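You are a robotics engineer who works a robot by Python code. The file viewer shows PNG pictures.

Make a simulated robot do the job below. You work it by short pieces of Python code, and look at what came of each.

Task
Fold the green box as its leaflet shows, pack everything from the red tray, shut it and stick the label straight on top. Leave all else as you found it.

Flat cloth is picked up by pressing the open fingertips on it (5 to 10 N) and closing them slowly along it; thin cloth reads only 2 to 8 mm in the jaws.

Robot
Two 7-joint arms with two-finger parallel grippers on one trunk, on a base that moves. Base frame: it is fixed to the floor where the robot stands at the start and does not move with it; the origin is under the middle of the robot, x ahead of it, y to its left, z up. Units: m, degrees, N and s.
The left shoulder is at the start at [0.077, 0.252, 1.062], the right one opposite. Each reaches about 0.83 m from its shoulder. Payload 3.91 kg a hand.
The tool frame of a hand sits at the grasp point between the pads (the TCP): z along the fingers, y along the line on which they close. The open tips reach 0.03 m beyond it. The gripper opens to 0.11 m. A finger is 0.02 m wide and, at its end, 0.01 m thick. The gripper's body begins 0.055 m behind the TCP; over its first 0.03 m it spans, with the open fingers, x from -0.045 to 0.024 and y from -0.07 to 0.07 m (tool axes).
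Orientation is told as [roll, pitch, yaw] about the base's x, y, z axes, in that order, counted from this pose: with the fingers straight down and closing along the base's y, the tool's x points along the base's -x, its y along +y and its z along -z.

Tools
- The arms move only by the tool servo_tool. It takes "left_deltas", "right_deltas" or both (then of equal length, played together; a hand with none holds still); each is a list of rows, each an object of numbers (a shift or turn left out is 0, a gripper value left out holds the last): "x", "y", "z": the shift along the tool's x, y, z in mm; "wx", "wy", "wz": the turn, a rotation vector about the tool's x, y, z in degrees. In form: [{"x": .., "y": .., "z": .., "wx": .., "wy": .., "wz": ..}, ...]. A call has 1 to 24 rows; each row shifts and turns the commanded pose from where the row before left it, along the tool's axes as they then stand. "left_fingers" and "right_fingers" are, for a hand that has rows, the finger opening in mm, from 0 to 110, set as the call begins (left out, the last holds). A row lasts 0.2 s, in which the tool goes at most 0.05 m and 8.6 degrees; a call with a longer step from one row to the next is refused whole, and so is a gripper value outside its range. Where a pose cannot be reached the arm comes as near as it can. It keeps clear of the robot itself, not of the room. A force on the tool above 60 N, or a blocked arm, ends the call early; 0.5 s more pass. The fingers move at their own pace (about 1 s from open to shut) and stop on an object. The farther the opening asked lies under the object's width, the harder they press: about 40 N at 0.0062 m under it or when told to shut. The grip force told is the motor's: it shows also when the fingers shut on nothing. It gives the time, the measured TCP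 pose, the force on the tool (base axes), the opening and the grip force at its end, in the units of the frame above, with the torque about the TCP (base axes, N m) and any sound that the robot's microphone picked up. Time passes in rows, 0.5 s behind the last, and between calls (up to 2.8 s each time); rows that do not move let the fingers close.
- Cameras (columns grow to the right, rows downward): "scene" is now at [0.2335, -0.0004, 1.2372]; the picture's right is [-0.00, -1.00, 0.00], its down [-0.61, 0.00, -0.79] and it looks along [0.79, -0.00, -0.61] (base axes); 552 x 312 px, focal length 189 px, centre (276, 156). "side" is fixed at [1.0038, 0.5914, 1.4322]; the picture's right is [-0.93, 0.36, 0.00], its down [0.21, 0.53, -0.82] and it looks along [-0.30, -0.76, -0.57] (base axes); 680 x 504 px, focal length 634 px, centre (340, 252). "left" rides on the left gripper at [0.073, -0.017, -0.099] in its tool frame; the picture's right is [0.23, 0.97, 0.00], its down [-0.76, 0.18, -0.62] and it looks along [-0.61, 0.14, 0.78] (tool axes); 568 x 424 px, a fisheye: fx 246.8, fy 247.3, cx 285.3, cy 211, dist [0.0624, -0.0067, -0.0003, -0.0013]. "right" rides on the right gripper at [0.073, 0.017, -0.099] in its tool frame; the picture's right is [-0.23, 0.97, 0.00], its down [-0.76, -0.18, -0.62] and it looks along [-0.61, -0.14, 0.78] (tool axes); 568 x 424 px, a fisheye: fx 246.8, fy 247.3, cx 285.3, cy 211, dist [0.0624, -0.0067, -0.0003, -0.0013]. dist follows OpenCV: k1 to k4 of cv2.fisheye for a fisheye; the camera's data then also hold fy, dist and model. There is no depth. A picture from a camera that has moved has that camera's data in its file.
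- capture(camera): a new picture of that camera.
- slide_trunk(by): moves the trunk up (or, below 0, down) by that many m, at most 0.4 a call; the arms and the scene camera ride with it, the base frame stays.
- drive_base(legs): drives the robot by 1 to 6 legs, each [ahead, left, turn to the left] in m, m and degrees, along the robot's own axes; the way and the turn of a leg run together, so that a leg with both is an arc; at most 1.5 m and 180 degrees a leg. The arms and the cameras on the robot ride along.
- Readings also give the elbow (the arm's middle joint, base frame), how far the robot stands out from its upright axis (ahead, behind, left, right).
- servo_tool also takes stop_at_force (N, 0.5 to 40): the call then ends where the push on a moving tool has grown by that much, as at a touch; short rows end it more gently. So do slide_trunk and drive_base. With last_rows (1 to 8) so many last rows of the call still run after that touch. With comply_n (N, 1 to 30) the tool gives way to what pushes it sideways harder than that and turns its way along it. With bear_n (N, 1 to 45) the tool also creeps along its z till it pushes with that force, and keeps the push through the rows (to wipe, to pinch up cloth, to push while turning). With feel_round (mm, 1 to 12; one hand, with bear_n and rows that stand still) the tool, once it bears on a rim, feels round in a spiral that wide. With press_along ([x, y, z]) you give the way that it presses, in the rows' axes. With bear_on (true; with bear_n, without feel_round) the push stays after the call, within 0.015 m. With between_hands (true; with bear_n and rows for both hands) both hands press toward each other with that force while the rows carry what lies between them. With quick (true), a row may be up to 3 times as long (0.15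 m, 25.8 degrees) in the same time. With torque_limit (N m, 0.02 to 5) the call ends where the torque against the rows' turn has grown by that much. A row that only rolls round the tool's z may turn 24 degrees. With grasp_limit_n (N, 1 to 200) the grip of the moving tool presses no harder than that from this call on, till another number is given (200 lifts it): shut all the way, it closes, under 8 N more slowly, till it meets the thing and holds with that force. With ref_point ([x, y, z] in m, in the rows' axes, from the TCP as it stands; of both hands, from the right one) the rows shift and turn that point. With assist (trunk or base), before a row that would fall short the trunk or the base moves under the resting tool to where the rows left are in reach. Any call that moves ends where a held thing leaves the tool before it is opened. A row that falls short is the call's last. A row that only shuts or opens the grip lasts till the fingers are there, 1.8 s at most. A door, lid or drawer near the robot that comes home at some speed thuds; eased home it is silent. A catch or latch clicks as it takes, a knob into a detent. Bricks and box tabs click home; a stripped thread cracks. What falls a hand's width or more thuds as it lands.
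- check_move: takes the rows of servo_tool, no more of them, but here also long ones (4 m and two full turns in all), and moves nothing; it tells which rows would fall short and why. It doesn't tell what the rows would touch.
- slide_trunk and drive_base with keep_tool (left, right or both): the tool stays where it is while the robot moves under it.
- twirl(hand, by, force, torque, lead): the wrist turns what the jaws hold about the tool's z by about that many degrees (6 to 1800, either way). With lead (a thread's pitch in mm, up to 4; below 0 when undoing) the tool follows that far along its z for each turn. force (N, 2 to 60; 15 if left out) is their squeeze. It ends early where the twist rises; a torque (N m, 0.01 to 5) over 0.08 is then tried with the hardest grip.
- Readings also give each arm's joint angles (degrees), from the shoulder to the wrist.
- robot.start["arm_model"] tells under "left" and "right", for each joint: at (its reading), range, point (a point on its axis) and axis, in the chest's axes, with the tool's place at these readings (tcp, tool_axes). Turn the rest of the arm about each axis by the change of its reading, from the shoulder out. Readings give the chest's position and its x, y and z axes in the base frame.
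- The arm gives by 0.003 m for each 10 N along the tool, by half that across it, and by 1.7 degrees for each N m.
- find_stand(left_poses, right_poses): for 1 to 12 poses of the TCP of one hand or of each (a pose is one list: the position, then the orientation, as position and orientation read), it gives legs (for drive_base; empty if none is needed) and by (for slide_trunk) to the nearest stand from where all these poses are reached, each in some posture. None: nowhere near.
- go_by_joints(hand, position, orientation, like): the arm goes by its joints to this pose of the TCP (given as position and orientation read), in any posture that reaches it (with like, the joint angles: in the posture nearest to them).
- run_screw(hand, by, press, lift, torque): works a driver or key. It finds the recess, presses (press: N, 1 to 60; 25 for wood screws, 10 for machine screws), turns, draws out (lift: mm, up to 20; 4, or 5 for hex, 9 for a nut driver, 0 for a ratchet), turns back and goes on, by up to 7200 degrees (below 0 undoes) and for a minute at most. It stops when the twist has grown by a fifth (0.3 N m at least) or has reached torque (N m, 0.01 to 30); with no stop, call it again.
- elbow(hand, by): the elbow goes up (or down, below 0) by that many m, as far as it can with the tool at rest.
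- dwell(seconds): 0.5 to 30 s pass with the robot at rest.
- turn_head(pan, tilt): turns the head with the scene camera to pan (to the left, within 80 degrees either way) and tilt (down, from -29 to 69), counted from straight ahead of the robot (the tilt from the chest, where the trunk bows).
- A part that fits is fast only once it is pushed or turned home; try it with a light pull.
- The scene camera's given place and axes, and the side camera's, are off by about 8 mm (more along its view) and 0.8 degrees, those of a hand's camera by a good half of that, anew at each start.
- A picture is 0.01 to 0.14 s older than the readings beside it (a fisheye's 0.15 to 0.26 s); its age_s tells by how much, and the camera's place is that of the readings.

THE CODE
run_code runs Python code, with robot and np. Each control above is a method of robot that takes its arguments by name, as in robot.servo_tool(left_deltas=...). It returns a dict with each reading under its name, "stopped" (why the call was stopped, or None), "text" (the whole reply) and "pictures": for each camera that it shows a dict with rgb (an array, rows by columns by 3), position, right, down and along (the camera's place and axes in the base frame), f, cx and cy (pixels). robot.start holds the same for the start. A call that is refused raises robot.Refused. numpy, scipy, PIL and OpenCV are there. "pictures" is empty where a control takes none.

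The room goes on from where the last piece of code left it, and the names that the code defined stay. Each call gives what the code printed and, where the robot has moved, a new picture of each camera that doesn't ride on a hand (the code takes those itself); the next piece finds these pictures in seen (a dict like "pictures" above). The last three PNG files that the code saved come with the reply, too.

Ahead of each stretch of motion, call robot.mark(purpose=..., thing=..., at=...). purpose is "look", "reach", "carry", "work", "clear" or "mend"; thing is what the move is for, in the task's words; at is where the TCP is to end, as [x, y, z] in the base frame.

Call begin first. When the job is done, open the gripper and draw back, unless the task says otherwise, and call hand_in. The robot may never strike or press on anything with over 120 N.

Request:
begin()

```text
The code runs in /workdir/runs/start0.
time: 0.0
left_position: [0.4934, 0.2225, 1.0796]
left_orientation: [0.0, 0.1, 0.0]
left_contact_force: [0.0, 0.7, 0.9]
left_ft_torque: [-0.02, 0.0, 0.04]
left_opening: 0.1098
left_finger_force: 0.1
left_joint angles: [135.3, 41.3, -71.3, 97.9, -75.3, 115.2, -118.4]
left_elbow: [0.3352, 0.4481, 1.1312]
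right_position: [0.3413, -0.1303, 1.0651]
right_orientation: [0.0, 0.0, 0.0]
right_contact_force: [0.8, 0.4, 0.3]
right_ft_torque: [-0.02, 0.0, 0.01]
right_opening: 0.1099
right_finger_force: 0.0
right_joint angles: [128.9, 30.9, -57.3, 124.9, -62.6, 115.2, -78.1]
right_elbow: [0.3755, -0.4025, 1.114]
trunk travel left (down, up): [-0.325, 0.189]
robot x, y, heading: [-0.0013, 0.0014, -0.2]
stands out: [0.543, 0.311, 0.526, 0.476]
chest position: [0.0606, -0.001, 1.0721]
chest axes: [[0.8457, 0.0, -0.5337], [0.0, 1.0, 0.0], [0.5337, 0.0, 0.8457]]
head pan, tilt: [-0.2, 37.6]
at 0 s; pictures: scene, side
```

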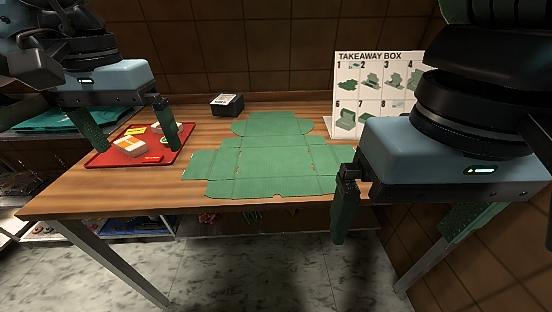

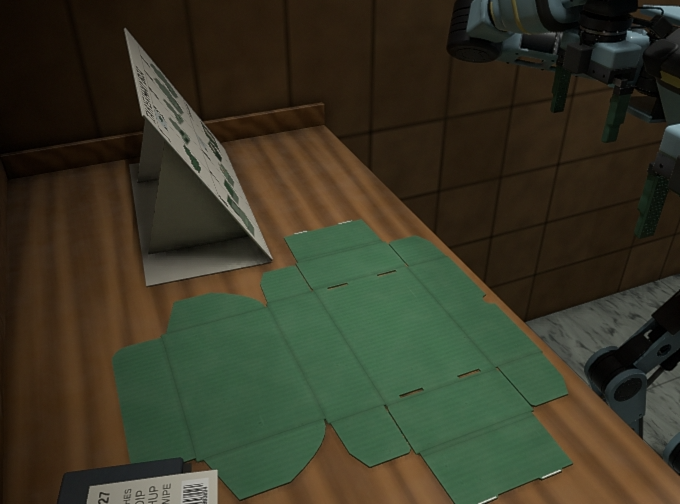

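```python
from PIL import Image
import cv2, os
print(robot.start.keys())
for k,v in robot.start.items():
    if k not in('pictures','text'): print(k,v)
def save(p,name,scale=2,crop=None):
    im=Image.fromarray(p['rgb'])
    if crop: im=im.crop(crop)
    im=im.resize((int(im.width*scale),int(im.height*scale)),Image.LANCZOS)
    im.save(name)
P={}
for c in ['scene','side','left','right']:
    r=robot.capture(camera=c)
    P[c]=r['pictures'][c]
    print(c,{k:v for k,v in P[c].items() if k!='rgb'})
save(P['scene'],'scene.png',3)
save(P['left'],'left.png',2)
save(P['right'],'right.png',2)
```

```text
dict_keys(['stopped', 'text', 'time', 'left_position', 'left_orientation', 'left_contact_force', 'left_ft_torque', 'left_opening', 'left_finger_force', 'left_joint angles', 'left_elbow', 'right_position', 'right_orientation', 'right_contact_force', 'right_ft_torque', 'right_opening', 'right_finger_force', 'right_joint angles', 'right_elbow', 'trunk travel left (down, up)', 'robot x, y, heading', 'stands out', 'chest position', 'chest axes', 'head pan, tilt', 'pictures', 'arm_model'])
stopped None
time 0.0
left_position [0.4934, 0.2225, 1.0796]
left_orientation [0.0, 0.1, 0.0]
left_contact_force [0.0, 0.7, 0.9]
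left_ft_torque [-0.02, 0.0, 0.04]
left_opening 0.1098
left_finger_force 0.1
left_joint angles [135.3, 41.3, -71.3, 97.9, -75.3, 115.2, -118.4]
left_elbow [0.3352, 0.4481, 1.1312]
right_position [0.3413, -0.1303, 1.0651]
right_orientation [0.0, 0.0, 0.0]
right_contact_force [0.8, 0.4, 0.3]
right_ft_torque [-0.02, 0.0, 0.01]
right_opening 0.1099
right_finger_force 0.0
right_joint angles [128.9, 30.9, -57.3, 124.9, -62.6, 115.2, -78.1]
right_elbow [0.3755, -0.4025, 1.114]
trunk travel left (down, up) [-0.325, 0.189]
robot x, y, heading [-0.0013, 0.0014, -0.2]
stands out [0.543, 0.311, 0.526, 0.476]
chest position [0.0606, -0.001, 1.0721]
chest axes [[0.8457, 0.0, -0.5337], [0.0, 1.0, 0.0], [0.5337, 0.0, 0.8457]]
head pan, tilt [-0.2, 37.6]
arm_model {'left': {'at': [135.27, 41.28, -71.33, 97.87, -75.3, 115.16, -118.43], 'range': [[-66.0, 170.0], [-23.0, 147.0], [-147.0, 147.0], [2.0, 144.0], [-164.0, 164.0], [-115.0, 115.0], [-172.0, 172.0]], 'point': [[0.02, 0.182, 0.0], [0.02, 0.252, 0.0], [0.0728, 0.3179, 0.0533], [0.2024, 0.4502, 0.1978], [0.2325, 0.3887, 0.2744], [0.2614, 0.2225, 0.3976], [0.2907, 0.2225, 0.3511]], 'axis': [[0.0, -1.0, 0.0], [-0.7105, 0.0, 0.7037], [-0.5288, -0.6598, -0.5339], [0.8217, -0.2405, -0.5167], [-0.1381, 0.7956, -0.5899], [0.7434, 0.4768, 0.4691], [-0.5337, 0.0, 0.8457]], 'slides': [False, False, False, False, False, False, False], 'tcp': [0.3628, 0.2225, 0.2369], 'tool_axes': [[-0.8457, -0.0008, -0.5337], [-0.0007, 1.0, -0.0005], [0.5337, 0.0, -0.8457]]}, 'right': {'at': [128.86, 30.93, -57.29, 124.88, -62.64, 115.16, -78.14], 'range': [[-66.0, 170.0], [-23.0, 147.0], [-147.0, 147.0], [2.0, 144.0], [-164.0, 164.0], [-115.0, 115.0], [-172.0, 172.0]], 'point': [[0.02, -0.182, 0.0], [0.02, -0.252, 0.0], [0.0867, -0.3033, 0.0537], [0.2422, -0.4014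, 0.1999], [0.2209, -0.3146, 0.2506], [0.1407, -0.1295, 0.3049], [0.1701, -0.1295, 0.2584]], 'axis': [[0.0, -1.0, 0.0], [0.6275, 0.0, -0.7786], [0.6679, -0.5139, 0.5383], [-0.7442, -0.4635, 0.4809], [-0.3839, 0.886, 0.2599], [-0.8275, -0.2052, -0.5226], [0.534, -0.0004, -0.8455]], 'slides': [False, False, False, False, False, False, False], 'tcp': [0.2422, -0.1295, 0.1442], 'tool_axes': [[-0.8455, 0.0003, -0.534], [0.0005, 1.0, -0.0002], [0.534, -0.0004, -0.8455]]}}
scene {'position': array([ 2.3350e-01, -4.0000e-04,  1.2372e+00]), 'right': array([-0.0038, -1.    ,  0.    ]), 'down': array([-0.6108,  0.0023, -0.7918]), 'along': array([ 0.7918, -0.003 , -0.6108]), 'f': 188.6, 'cx': 276.0, 'cy': 156.0, 'age_s': 0.052}
side {'position': array([1.0038, 0.5914, 1.4322]), 'right': array([-0.9324,  0.3614,  0.    ]), 'down': array([ 0.2072,  0.5347, -0.8192]), 'along': array([-0.2961, -0.7639, -0.5735]), 'f': 634.1, 'cx': 340.0, 'cy': 252.0, 'age_s': 0.05}
left {'position': array([0.4201, 0.2064, 1.179 ]), 'right': array([-0.2282,  0.9737,  0.0016]), 'down': array([0.762 , 0.1776, 0.6228]), 'along': array([ 0.6061,  0.1434, -0.7824]), 'f': 246.8, 'cx': 285.3, 'cy': 211.0, 'fy': 247.3, 'dist': array([ 0.0624, -0.0067, -0.0003, -0.0013]), 'model': 'fisheye', 'age_s': 0.225}
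right {'position': array([ 0.2677, -0.114 ,  1.1639]), 'right': array([ 2.260e-01,  9.742e-01, -8.000e-04]), 'down': array([ 0.7623, -0.1762,  0.6228]), 'along': array([ 0.6065, -0.1414, -0.7824]), 'f': 246.8, 'cx': 285.3, 'cy': 211.0, 'fy': 247.3, 'dist': array([ 0.0624, -0.0067, -0.0003, -0.0013]), 'model': 'fisheye', 'age_s': 0.177}
at 0 s; pictures: scene.png, left.png, right.png
```

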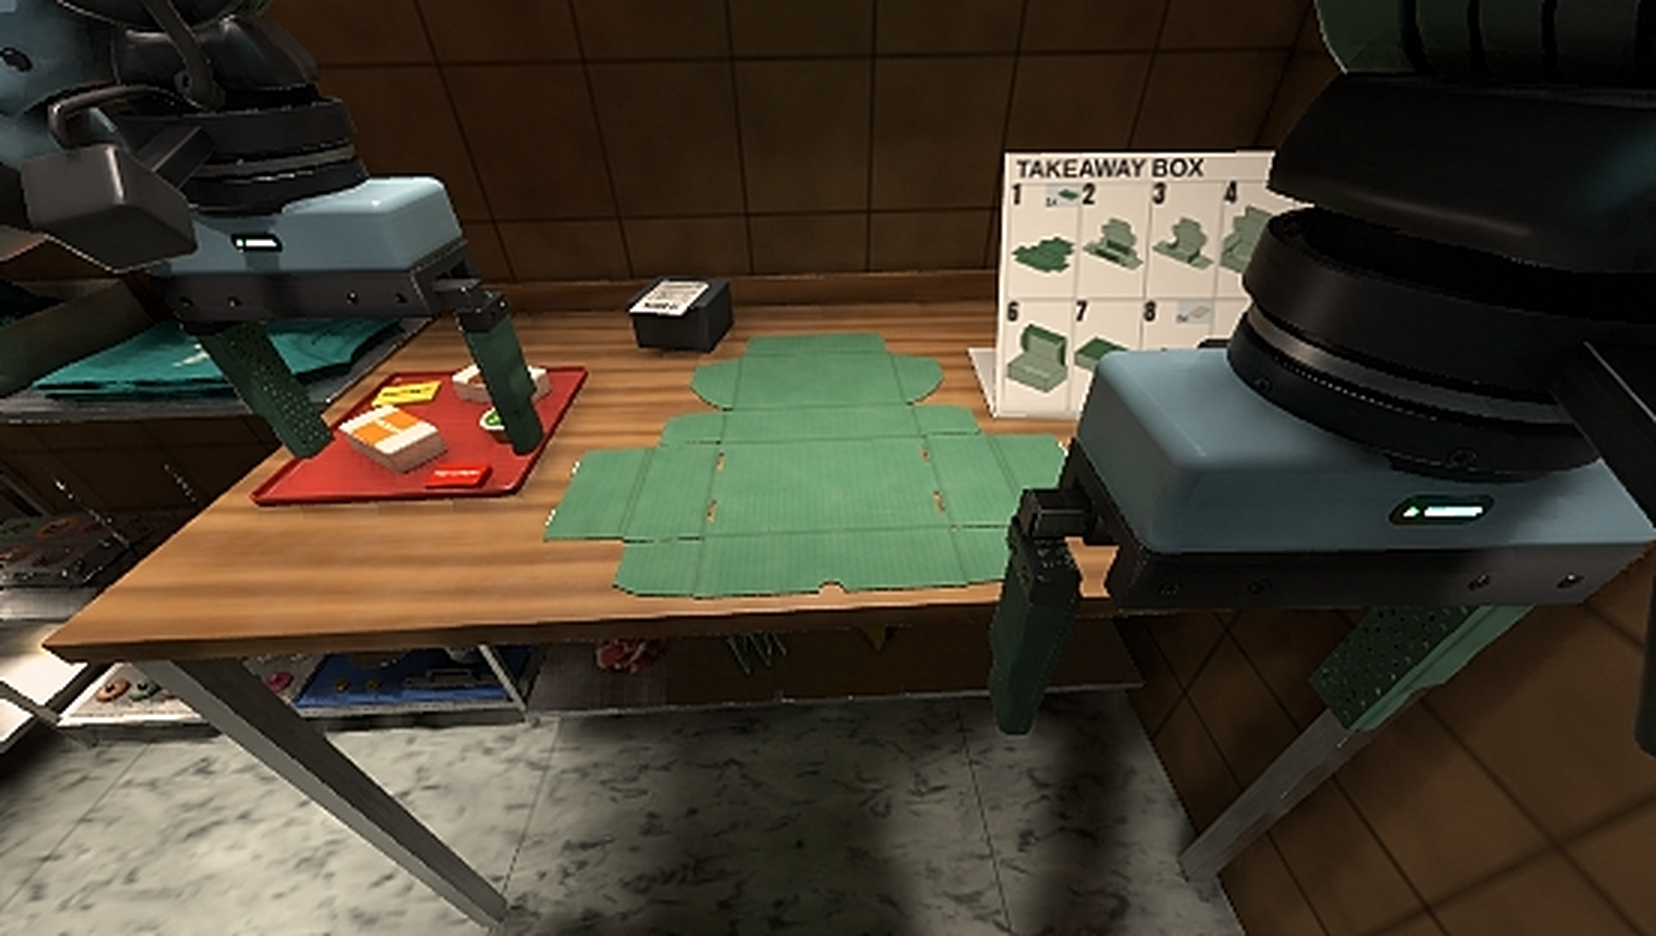

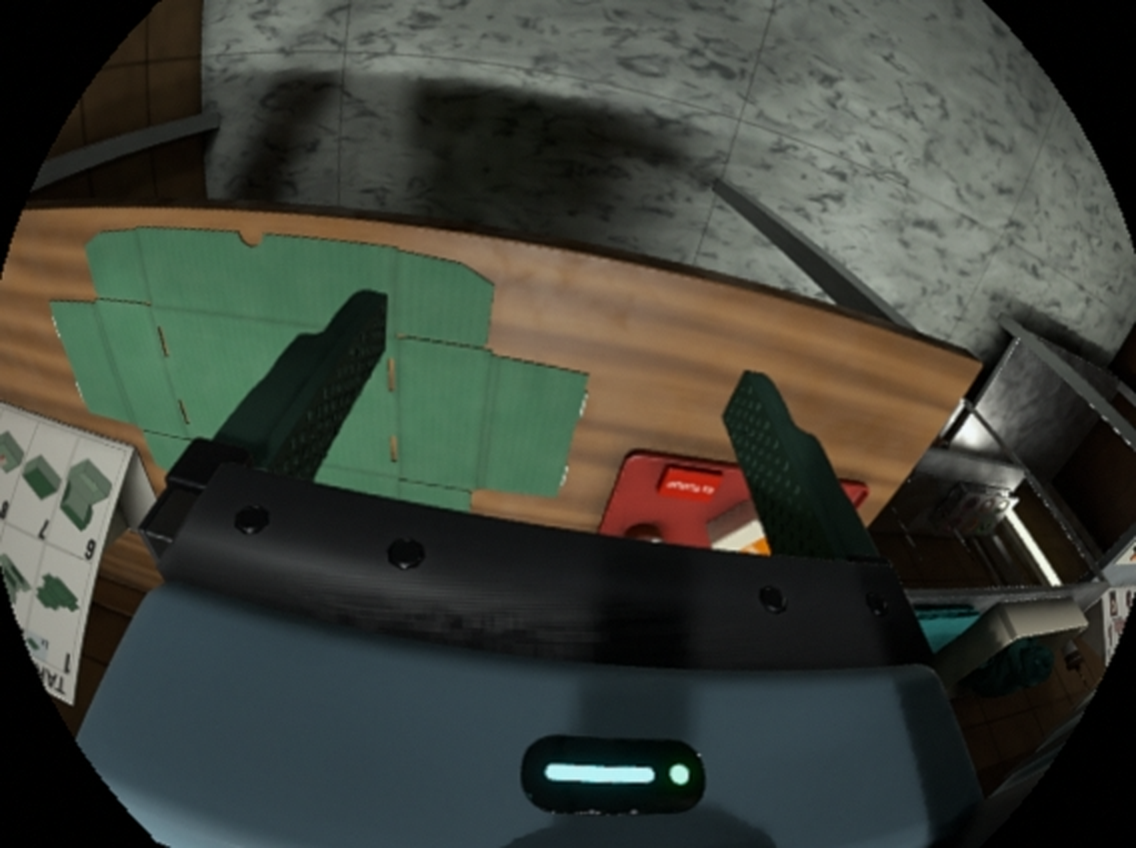

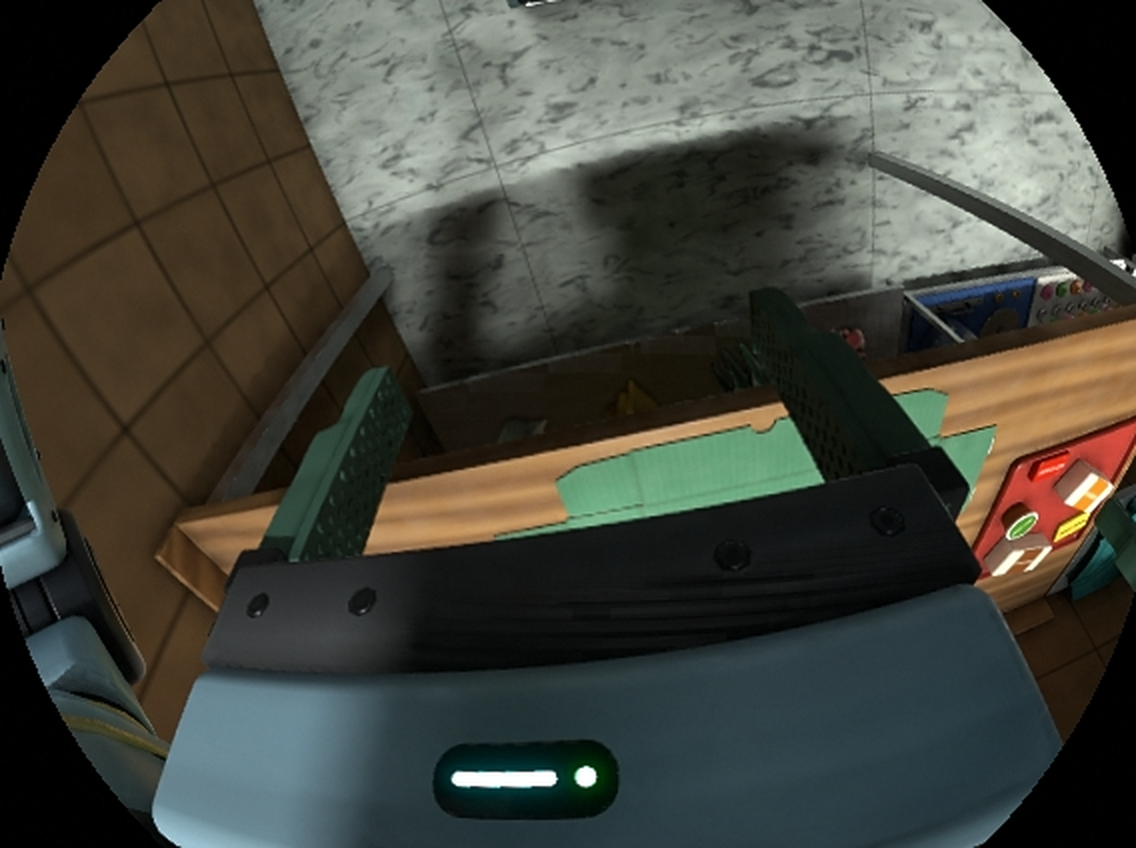

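```python
save(P['scene'],'a.png',10,(325,45,430,145))
save(P['side'],'b.png',2.4)
save(P['scene'],'c.png',6,(70,80,370,220))
```

```text
at 0 s; pictures: a.png, b.png, c.png
```

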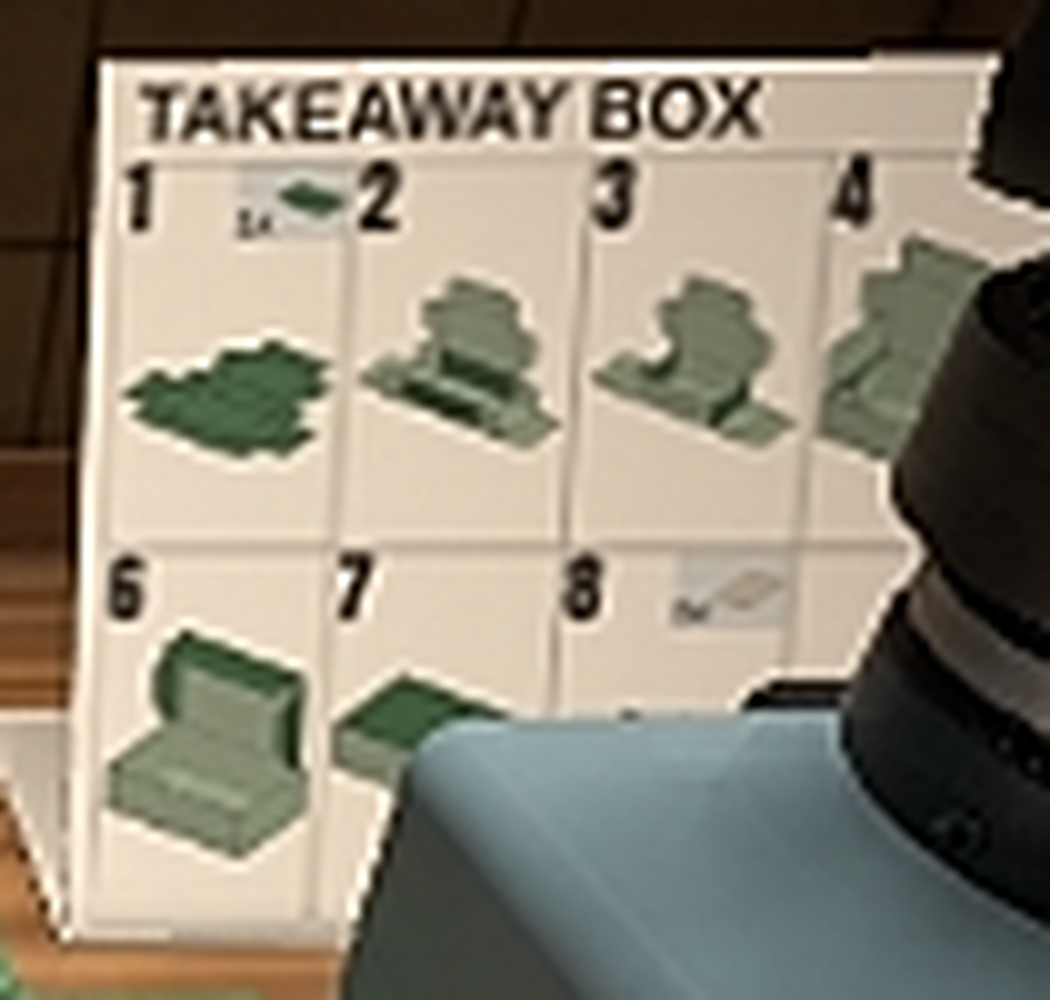

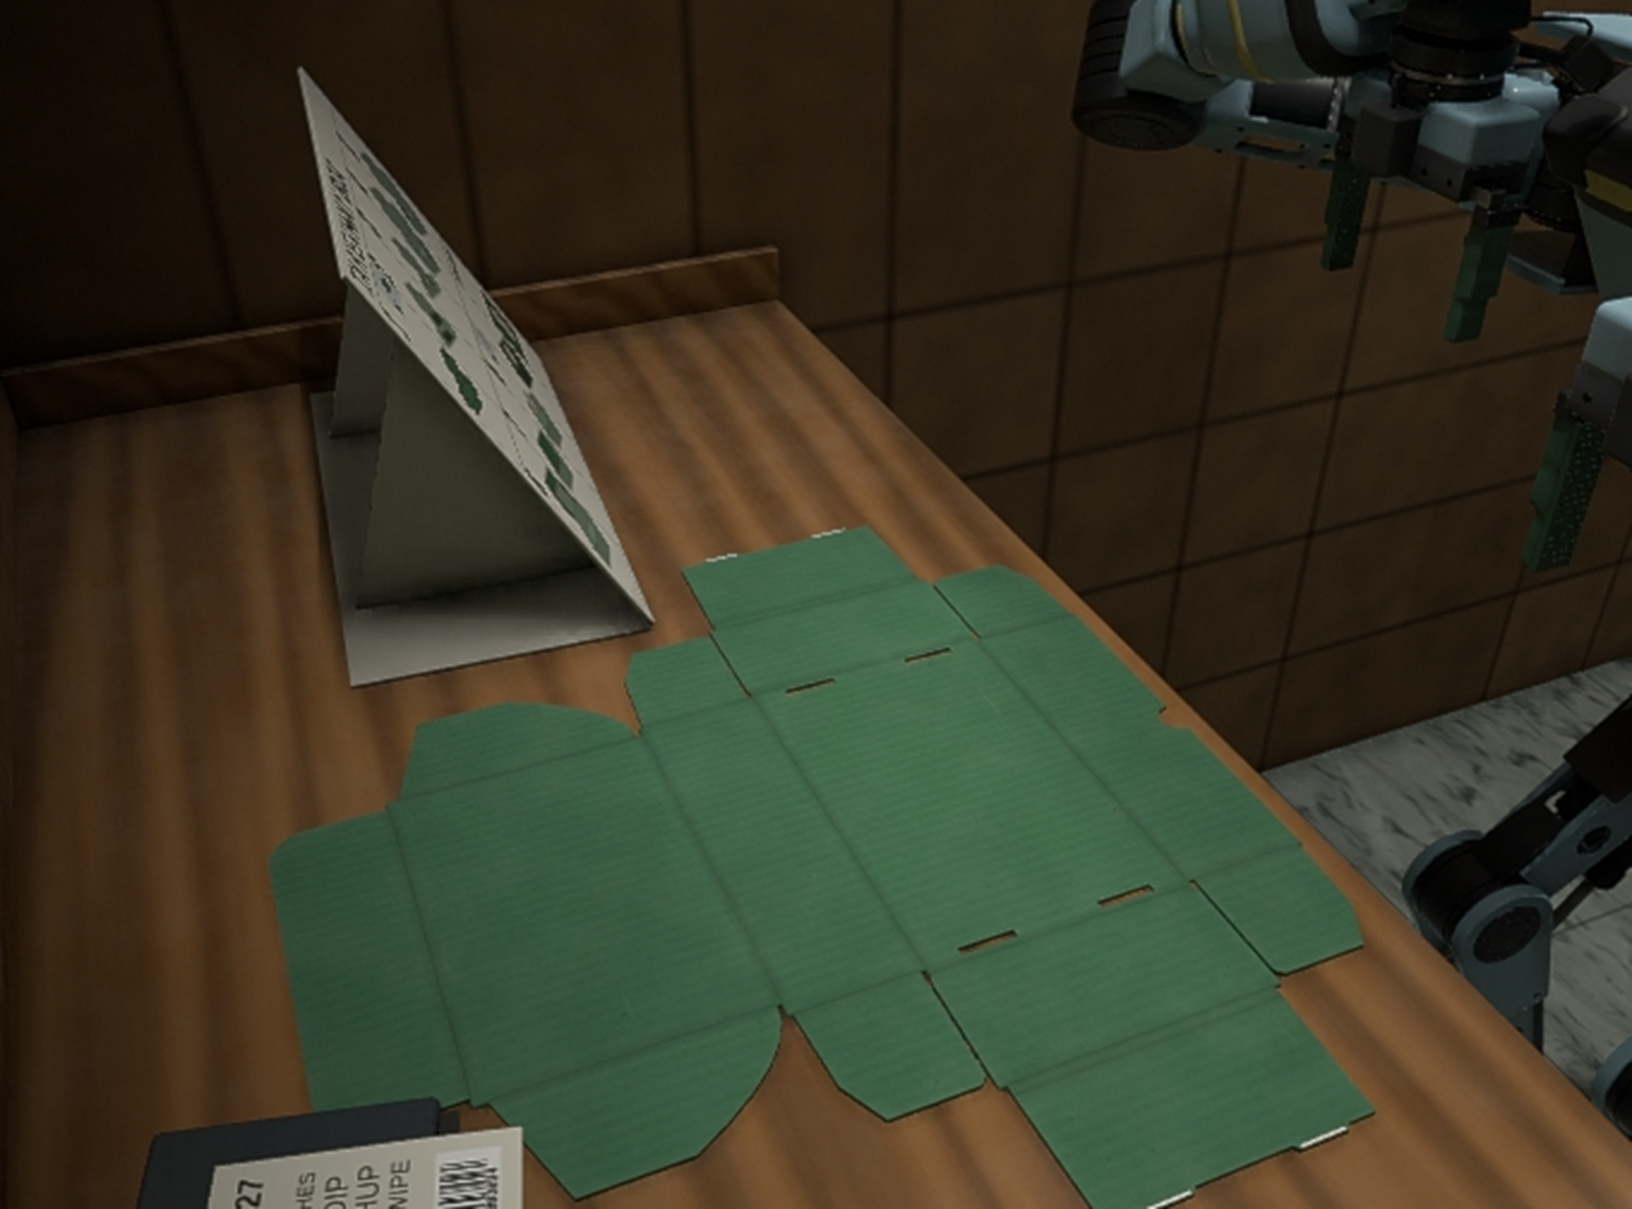

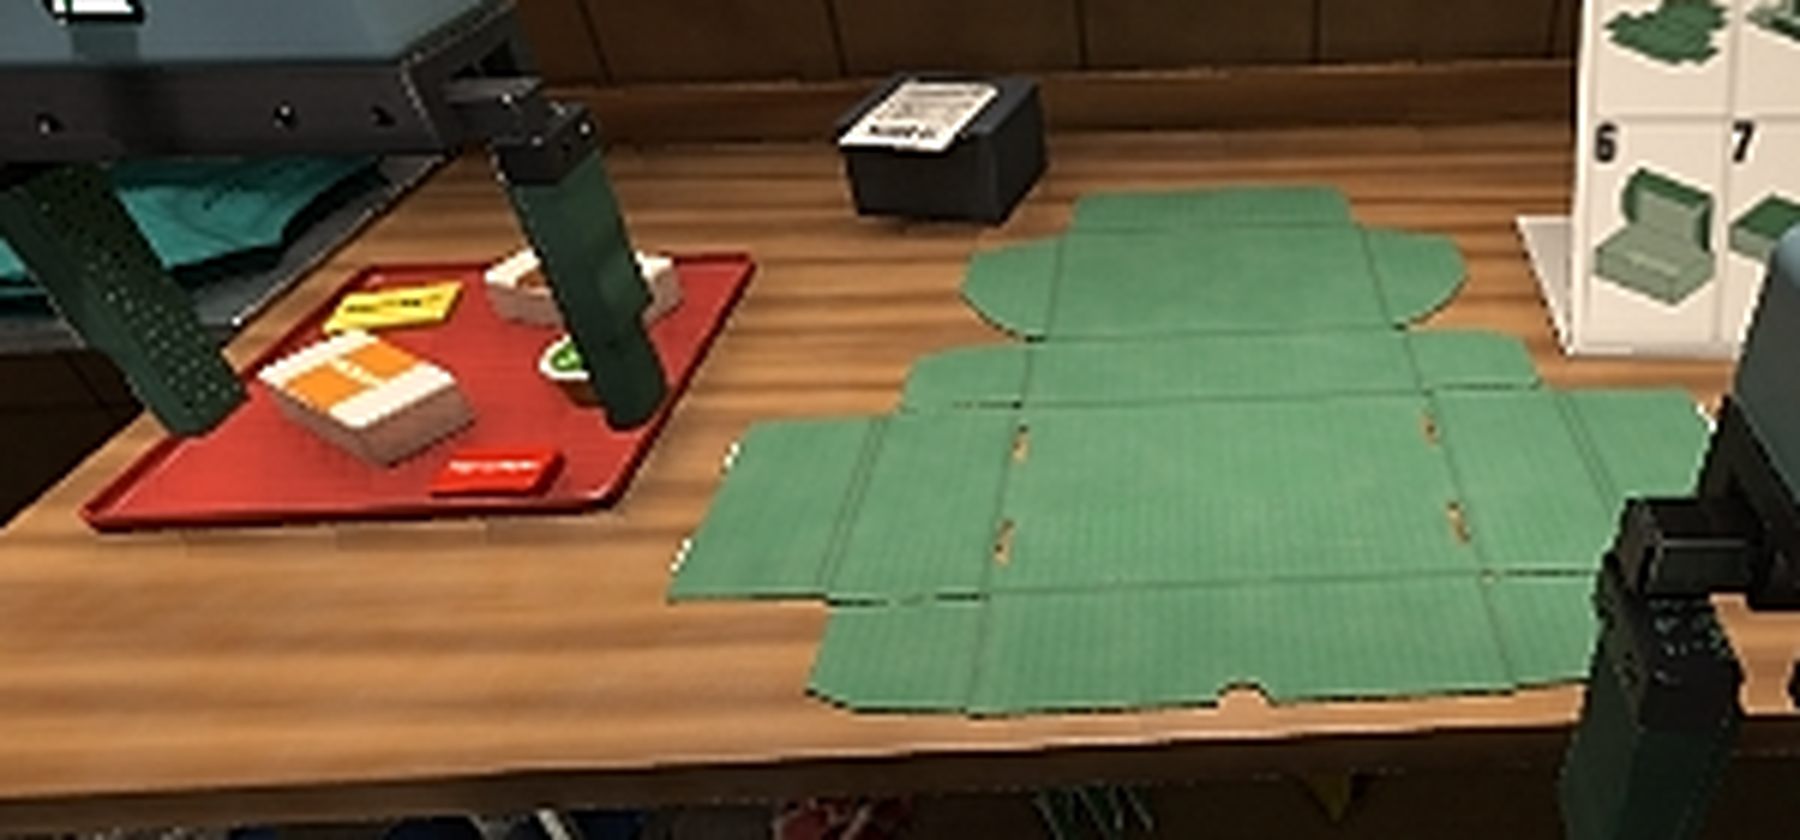

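```python
def ray(p,u,v):
    if p.get('model')=='fisheye':
        K=np.array([[p['f'],0,p['cx']],[0,p['fy'],p['cy']],[0,0,1.]])
        xd=(u-p['cx'])/p['f']; yd=(v-p['cy'])/p['fy']; td=np.hypot(xd,yd); th=td
        k=p['dist']
        for i in range(20):
            f=th*(1+k[0]*th**2+k[1]*th**4+k[2]*th**6+k[3]*th**8)-td
            df=1+3*k[0]*th**2+5*k[1]*th**4+7*k[2]*th**6+9*k[3]*th**8
            th-=f/df
        s=np.sin(th)/max(td,1e-9)
        d=p['right']*xd*s+p['down']*yd*s+p['along']*np.cos(th)
    else:
        d=p['right']*(u-p['cx'])/p['f']+p['down']*(v-p['cy'])/p['f']+p['along']
    return np.array(p['position']),d/np.linalg.norm(d)
def proj(p,X):
    X=np.asarray(X,float); D=X-p['position']
    x=D@p['right'];y=D@p['down'];z=D@p['along']
    if p.get('model')=='fisheye':
        r=np.hypot(x,y); th=np.arctan2(r,z);k=p['dist']
        td=th*(1+k[0]*th**2+k[1]*th**4+k[2]*th**6+k[3]*th**8)
        s=td/np.maximum(r,1e-9)
        return np.stack([p['cx']+p['f']*x*s,p['cy']+p['fy']*y*s],-1)
    return np.stack([p['cx']+p['f']*x/z,p['cy']+p['f']*y/z],-1)
def tri(obs):
    A=np.zeros((3,3));b=np.zeros(3);R=[]
    for p,u,v in obs:
        o,d=ray(p,u,v);M=np.eye(3)-np.outer(d,d);A+=M;b+=M@o;R.append((o,M))
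    X=np.linalg.solve(A,b)
    return X,[round(float(np.linalg.norm(M@(X-o))),4) for o,M in R]
def onz(p,u,v,z):
    o,d=ray(p,u,v);return o+d*(z-o[2])/d[2]
np.set_printoptions(precision=4,suppress=True,linewidth=150)
sc=[(240.2,153.8),(237.2,170.3),(308.3,151.3),(313,167)]
sd=[(411.3,392.1),(469.2,372.9),(337.5,285.8),(386.3,272.9)]
lf=[(394/2,448/2),(392/2,375/2),(183/2,411/2),(163/2,341/2)]
for a,b,c in zip(sc,sd,lf):
    print(tri([(P['scene'],*a),(P['side'],*b)]),tri([(P['left'],*c),(P['side'],*b)]),tri([(P['left'],*c),(P['scene'],*a)]))
```

```text
(array([0.7343, 0.1222, 0.8557]), [0.0063, 0.0063]) (array([0.7324, 0.1217, 0.855 ]), [0.0056, 0.0056]) (array([0.7338, 0.117 , 0.8596]), [0.0011, 0.0011])
(array([0.6527, 0.1195, 0.8553]), [0.0064, 0.0064]) (array([0.6517, 0.1202, 0.8565]), [0.0059, 0.0059]) (array([0.6554, 0.1146, 0.8574]), [0.0004, 0.0004])
(array([ 0.7421, -0.1057,  0.8576]), [0.0076, 0.0076]) (array([ 0.7398, -0.1042,  0.8559]), [0.0049, 0.0049]) (array([ 0.7439, -0.1103,  0.8597]), [0.0028, 0.0028])
(array([ 0.6617, -0.1086,  0.8576]), [0.0077, 0.0077]) (array([ 0.6598, -0.1054,  0.8565]), [0.0043, 0.0043]) (array([ 0.6653, -0.1136,  0.8578]), [0.0031, 0.0031])
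at 0 s; pictures: none, as the robot has not moved
```

```python
def rect(p,z,xr,yr,res=0.0005,grid=0.05,name=None):
    xs=np.arange(xr[1],xr[0],-res); ys=np.arange(yr[1],yr[0],-res)
    X,Y=np.meshgrid(xs,ys,indexing='ij')
    uv=proj(p,np.stack([X,Y,np.full_like(X,z)],-1))
    off=0.0 if p.get('model')=='fisheye' else 0.5
    im=cv2.remap(p['rgb'],(uv[...,0]-off).astype(np.float32),(uv[...,1]-off).astype(np.float32),cv2.INTER_CUBIC)
    im=np.ascontiguousarray(im)
    if grid:
        for x in np.arange(np.ceil(xr[0]/grid)*grid,xr[1],grid):
            r=int(round((xr[1]-x)/res)); cv2.line(im,(0,r),(12,r),(255,255,0),1); cv2.putText(im,'%.2f'%x,(14,r+4),0,0.4,(255,255,0),1)
            for y in np.arange(np.ceil(yr[0]/grid)*grid,yr[1],grid):
                c=int(round((yr[1]-y)/res)); cv2.drawMarker(im,(c,r),(255,255,0),0,5,1)
        for y in np.arange(np.ceil(yr[0]/grid)*grid,yr[1],grid):
            c=int(round((yr[1]-y)/res)); cv2.putText(im,'%.2f'%y,(c-15,12),0,0.4,(255,255,0),1)
    if name: Image.fromarray(im).save(name)
    return im
rect(P['side'],0.857,(0.5,1.15),(-0.35,0.35),name='a.png')
rect(P['scene'],0.857,(0.45,1.25),(-0.45,0.65),res=0.0007,name='b.png')
rect(P['left'],0.857,(0.5,1.15),(-0.35,0.35),name='c.png');
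```

```text
at 0 s; pictures: a.png, b.png, c.png
```

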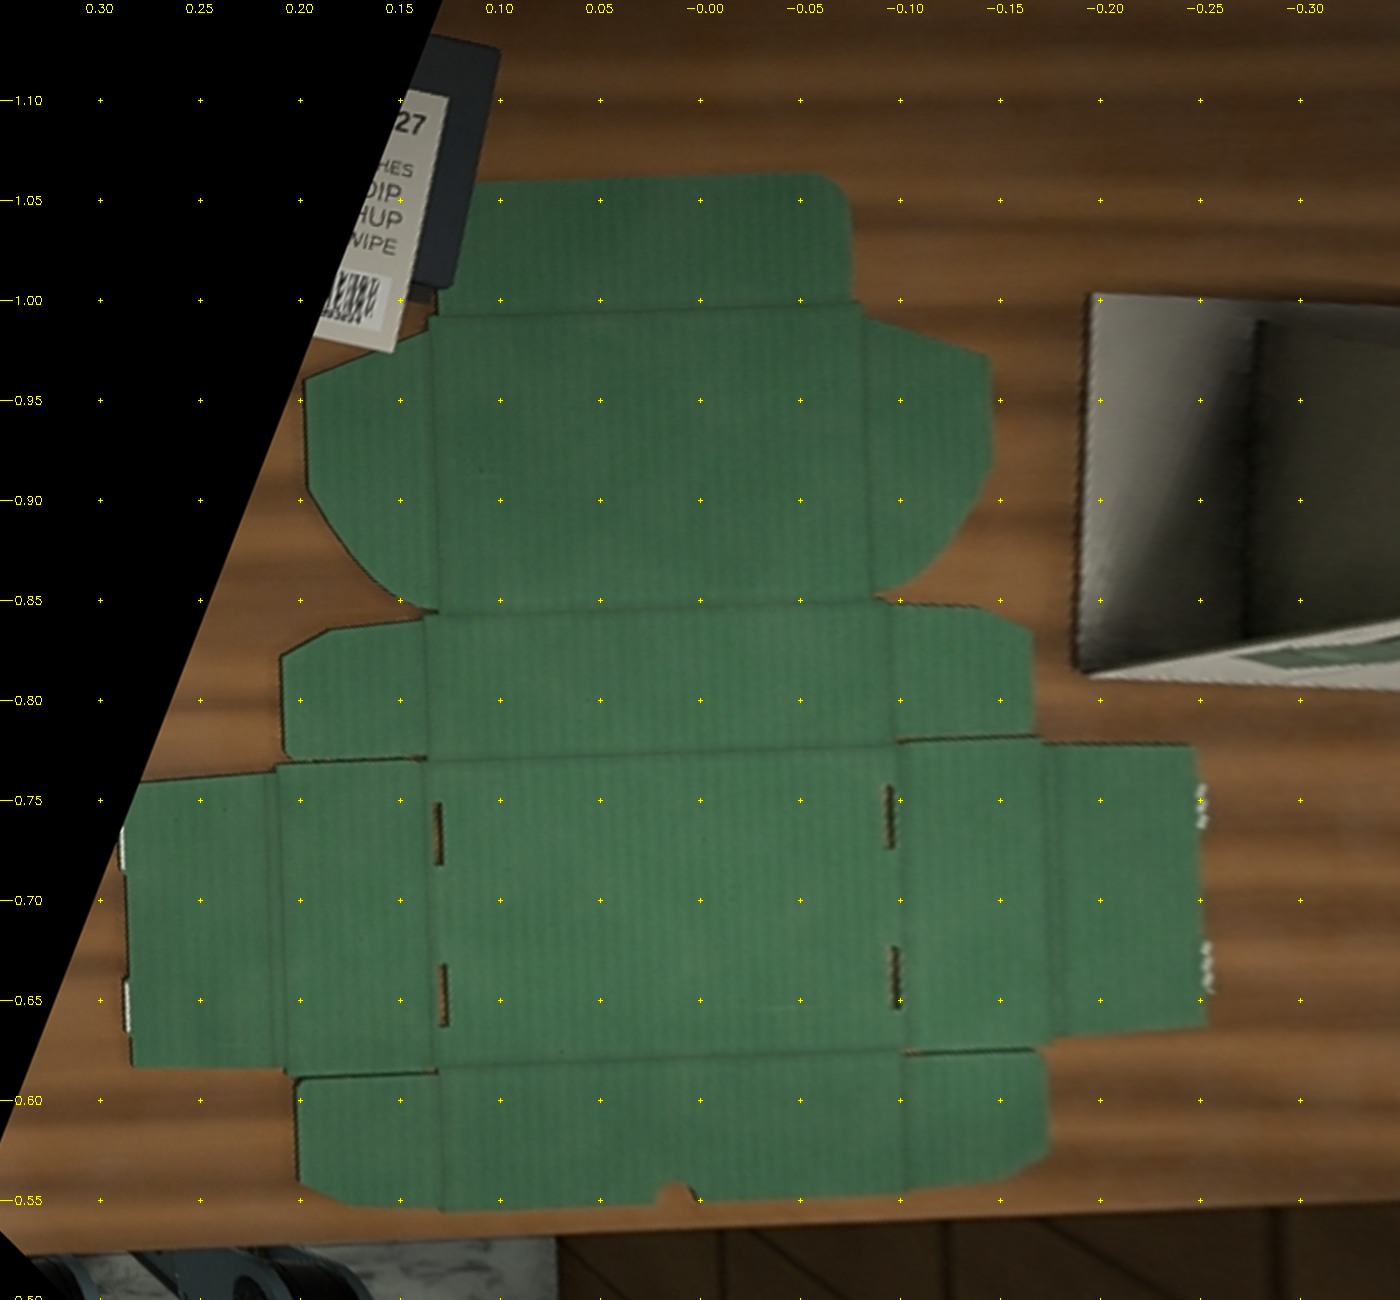

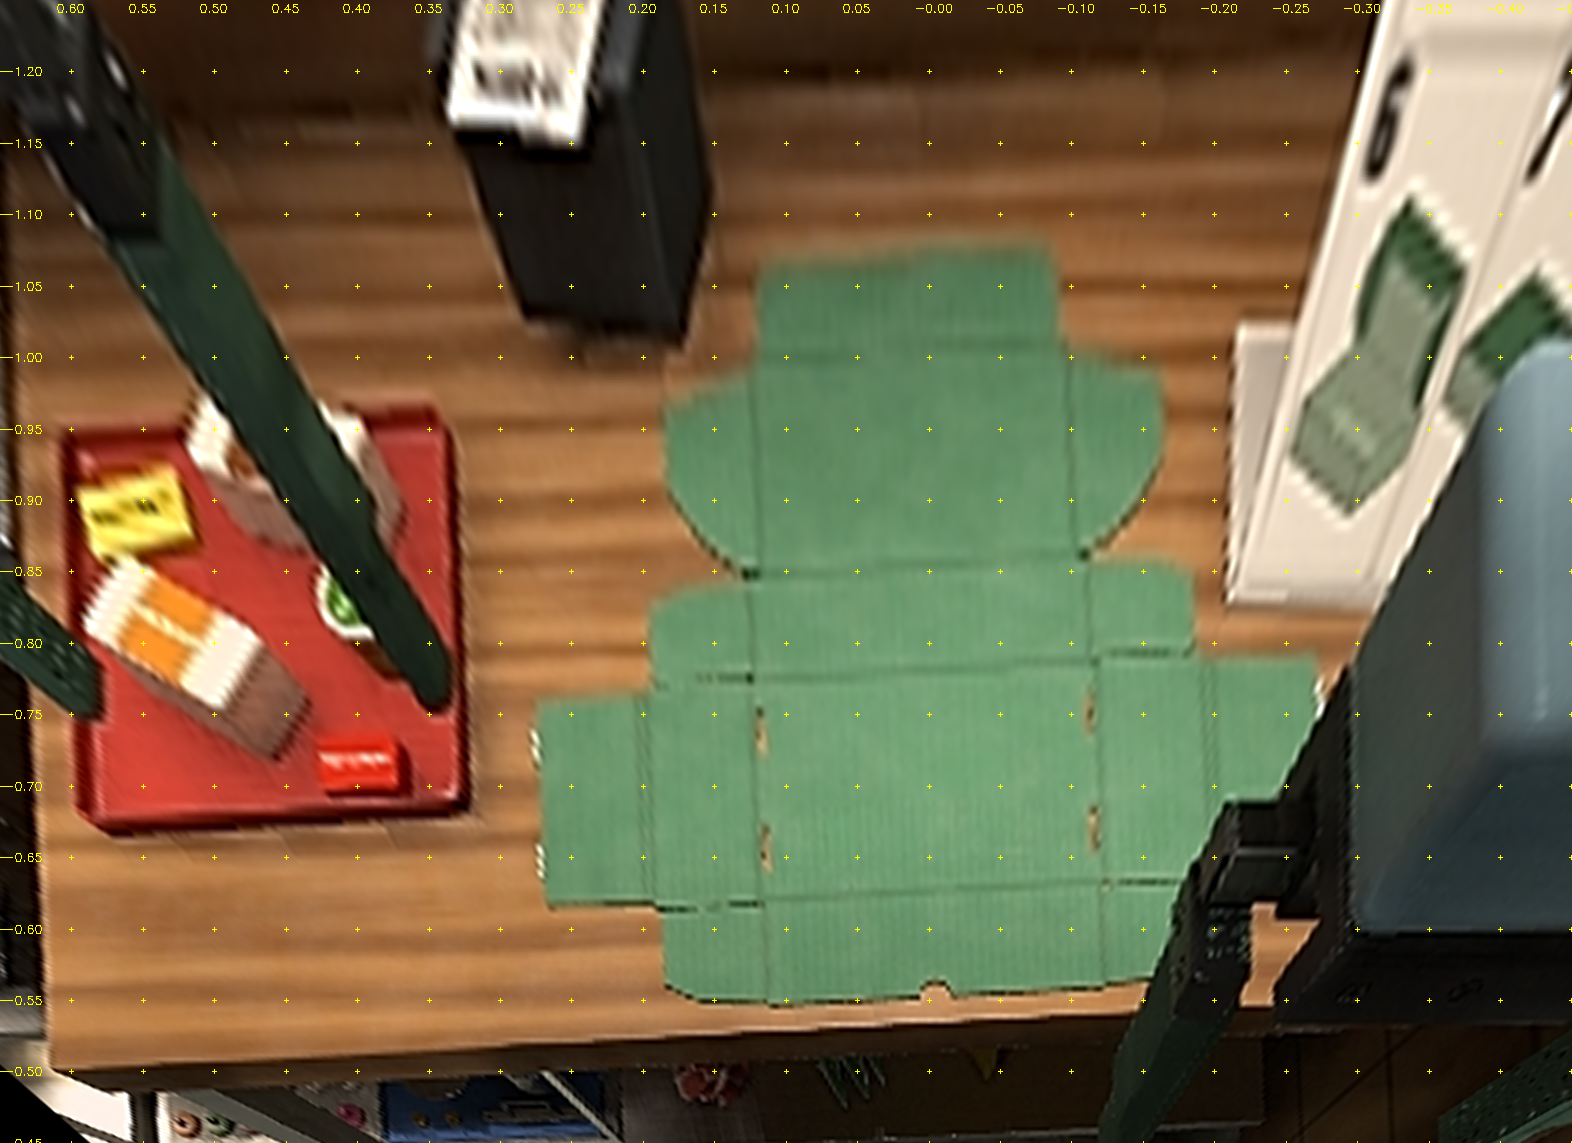

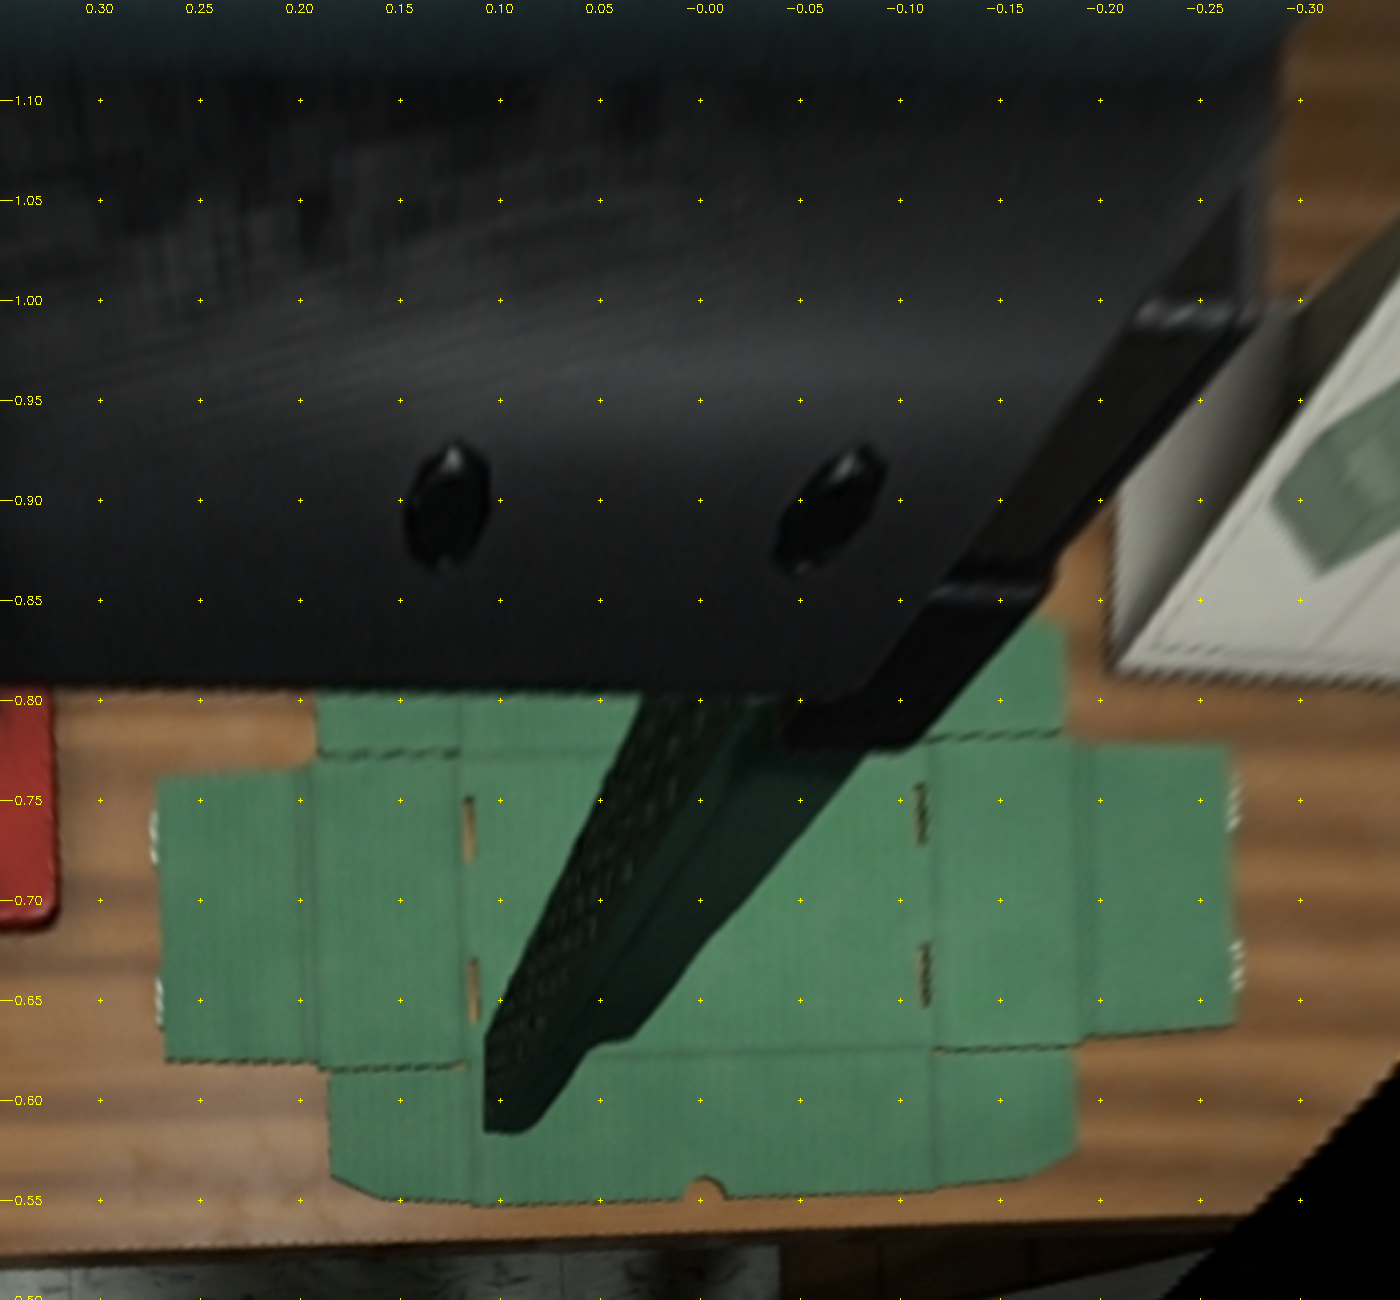

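```python
def gam(p,g=0.6):
    q=dict(p);q['rgb']=(255*(p['rgb']/255.)**g).astype(np.uint8);return q
save(gam(P['side']),'a.png',6,(500,20,680,260))
save(gam(P['right']),'b.png',4,(110,120,500,300))
save(gam(P['left']),'c.png',4,(80,120,470,300))
for uv in [(325,125),(7,179),(272,260),(146,285),(128,164)]:
    print(uv,onz(P['side'],*uv,0.856))
print(robot.find_stand(left_poses=[[0.7,0.08,0.89,0,0,0],[0.9,0.55,0.89,0,0,0],[0.7,0.28,0.89,0,0,0]],right_poses=[[0.55,-0.08,0.89,0,0,0],[0.85,-0.1,0.89,0,0,0],[0.7,-0.28,0.89,0,0,0]])['text'])
```

```text
(325, 125) [ 0.5597 -0.6464  0.856 ]
(7, 179) [ 1.2079 -0.6294  0.856 ]
(272, 260) [ 0.8128 -0.1941  0.856 ]
(146, 285) [ 1.0038 -0.2004  0.856 ]
(128, 164) [ 0.9874 -0.6103  0.856 ]
legs: [[0.3, 0.075, 0.0], [0.0, 0.0, -15.0]]
by: 0.0
at 0 s; pictures: scene, side, a.png, b.png, c.png
```

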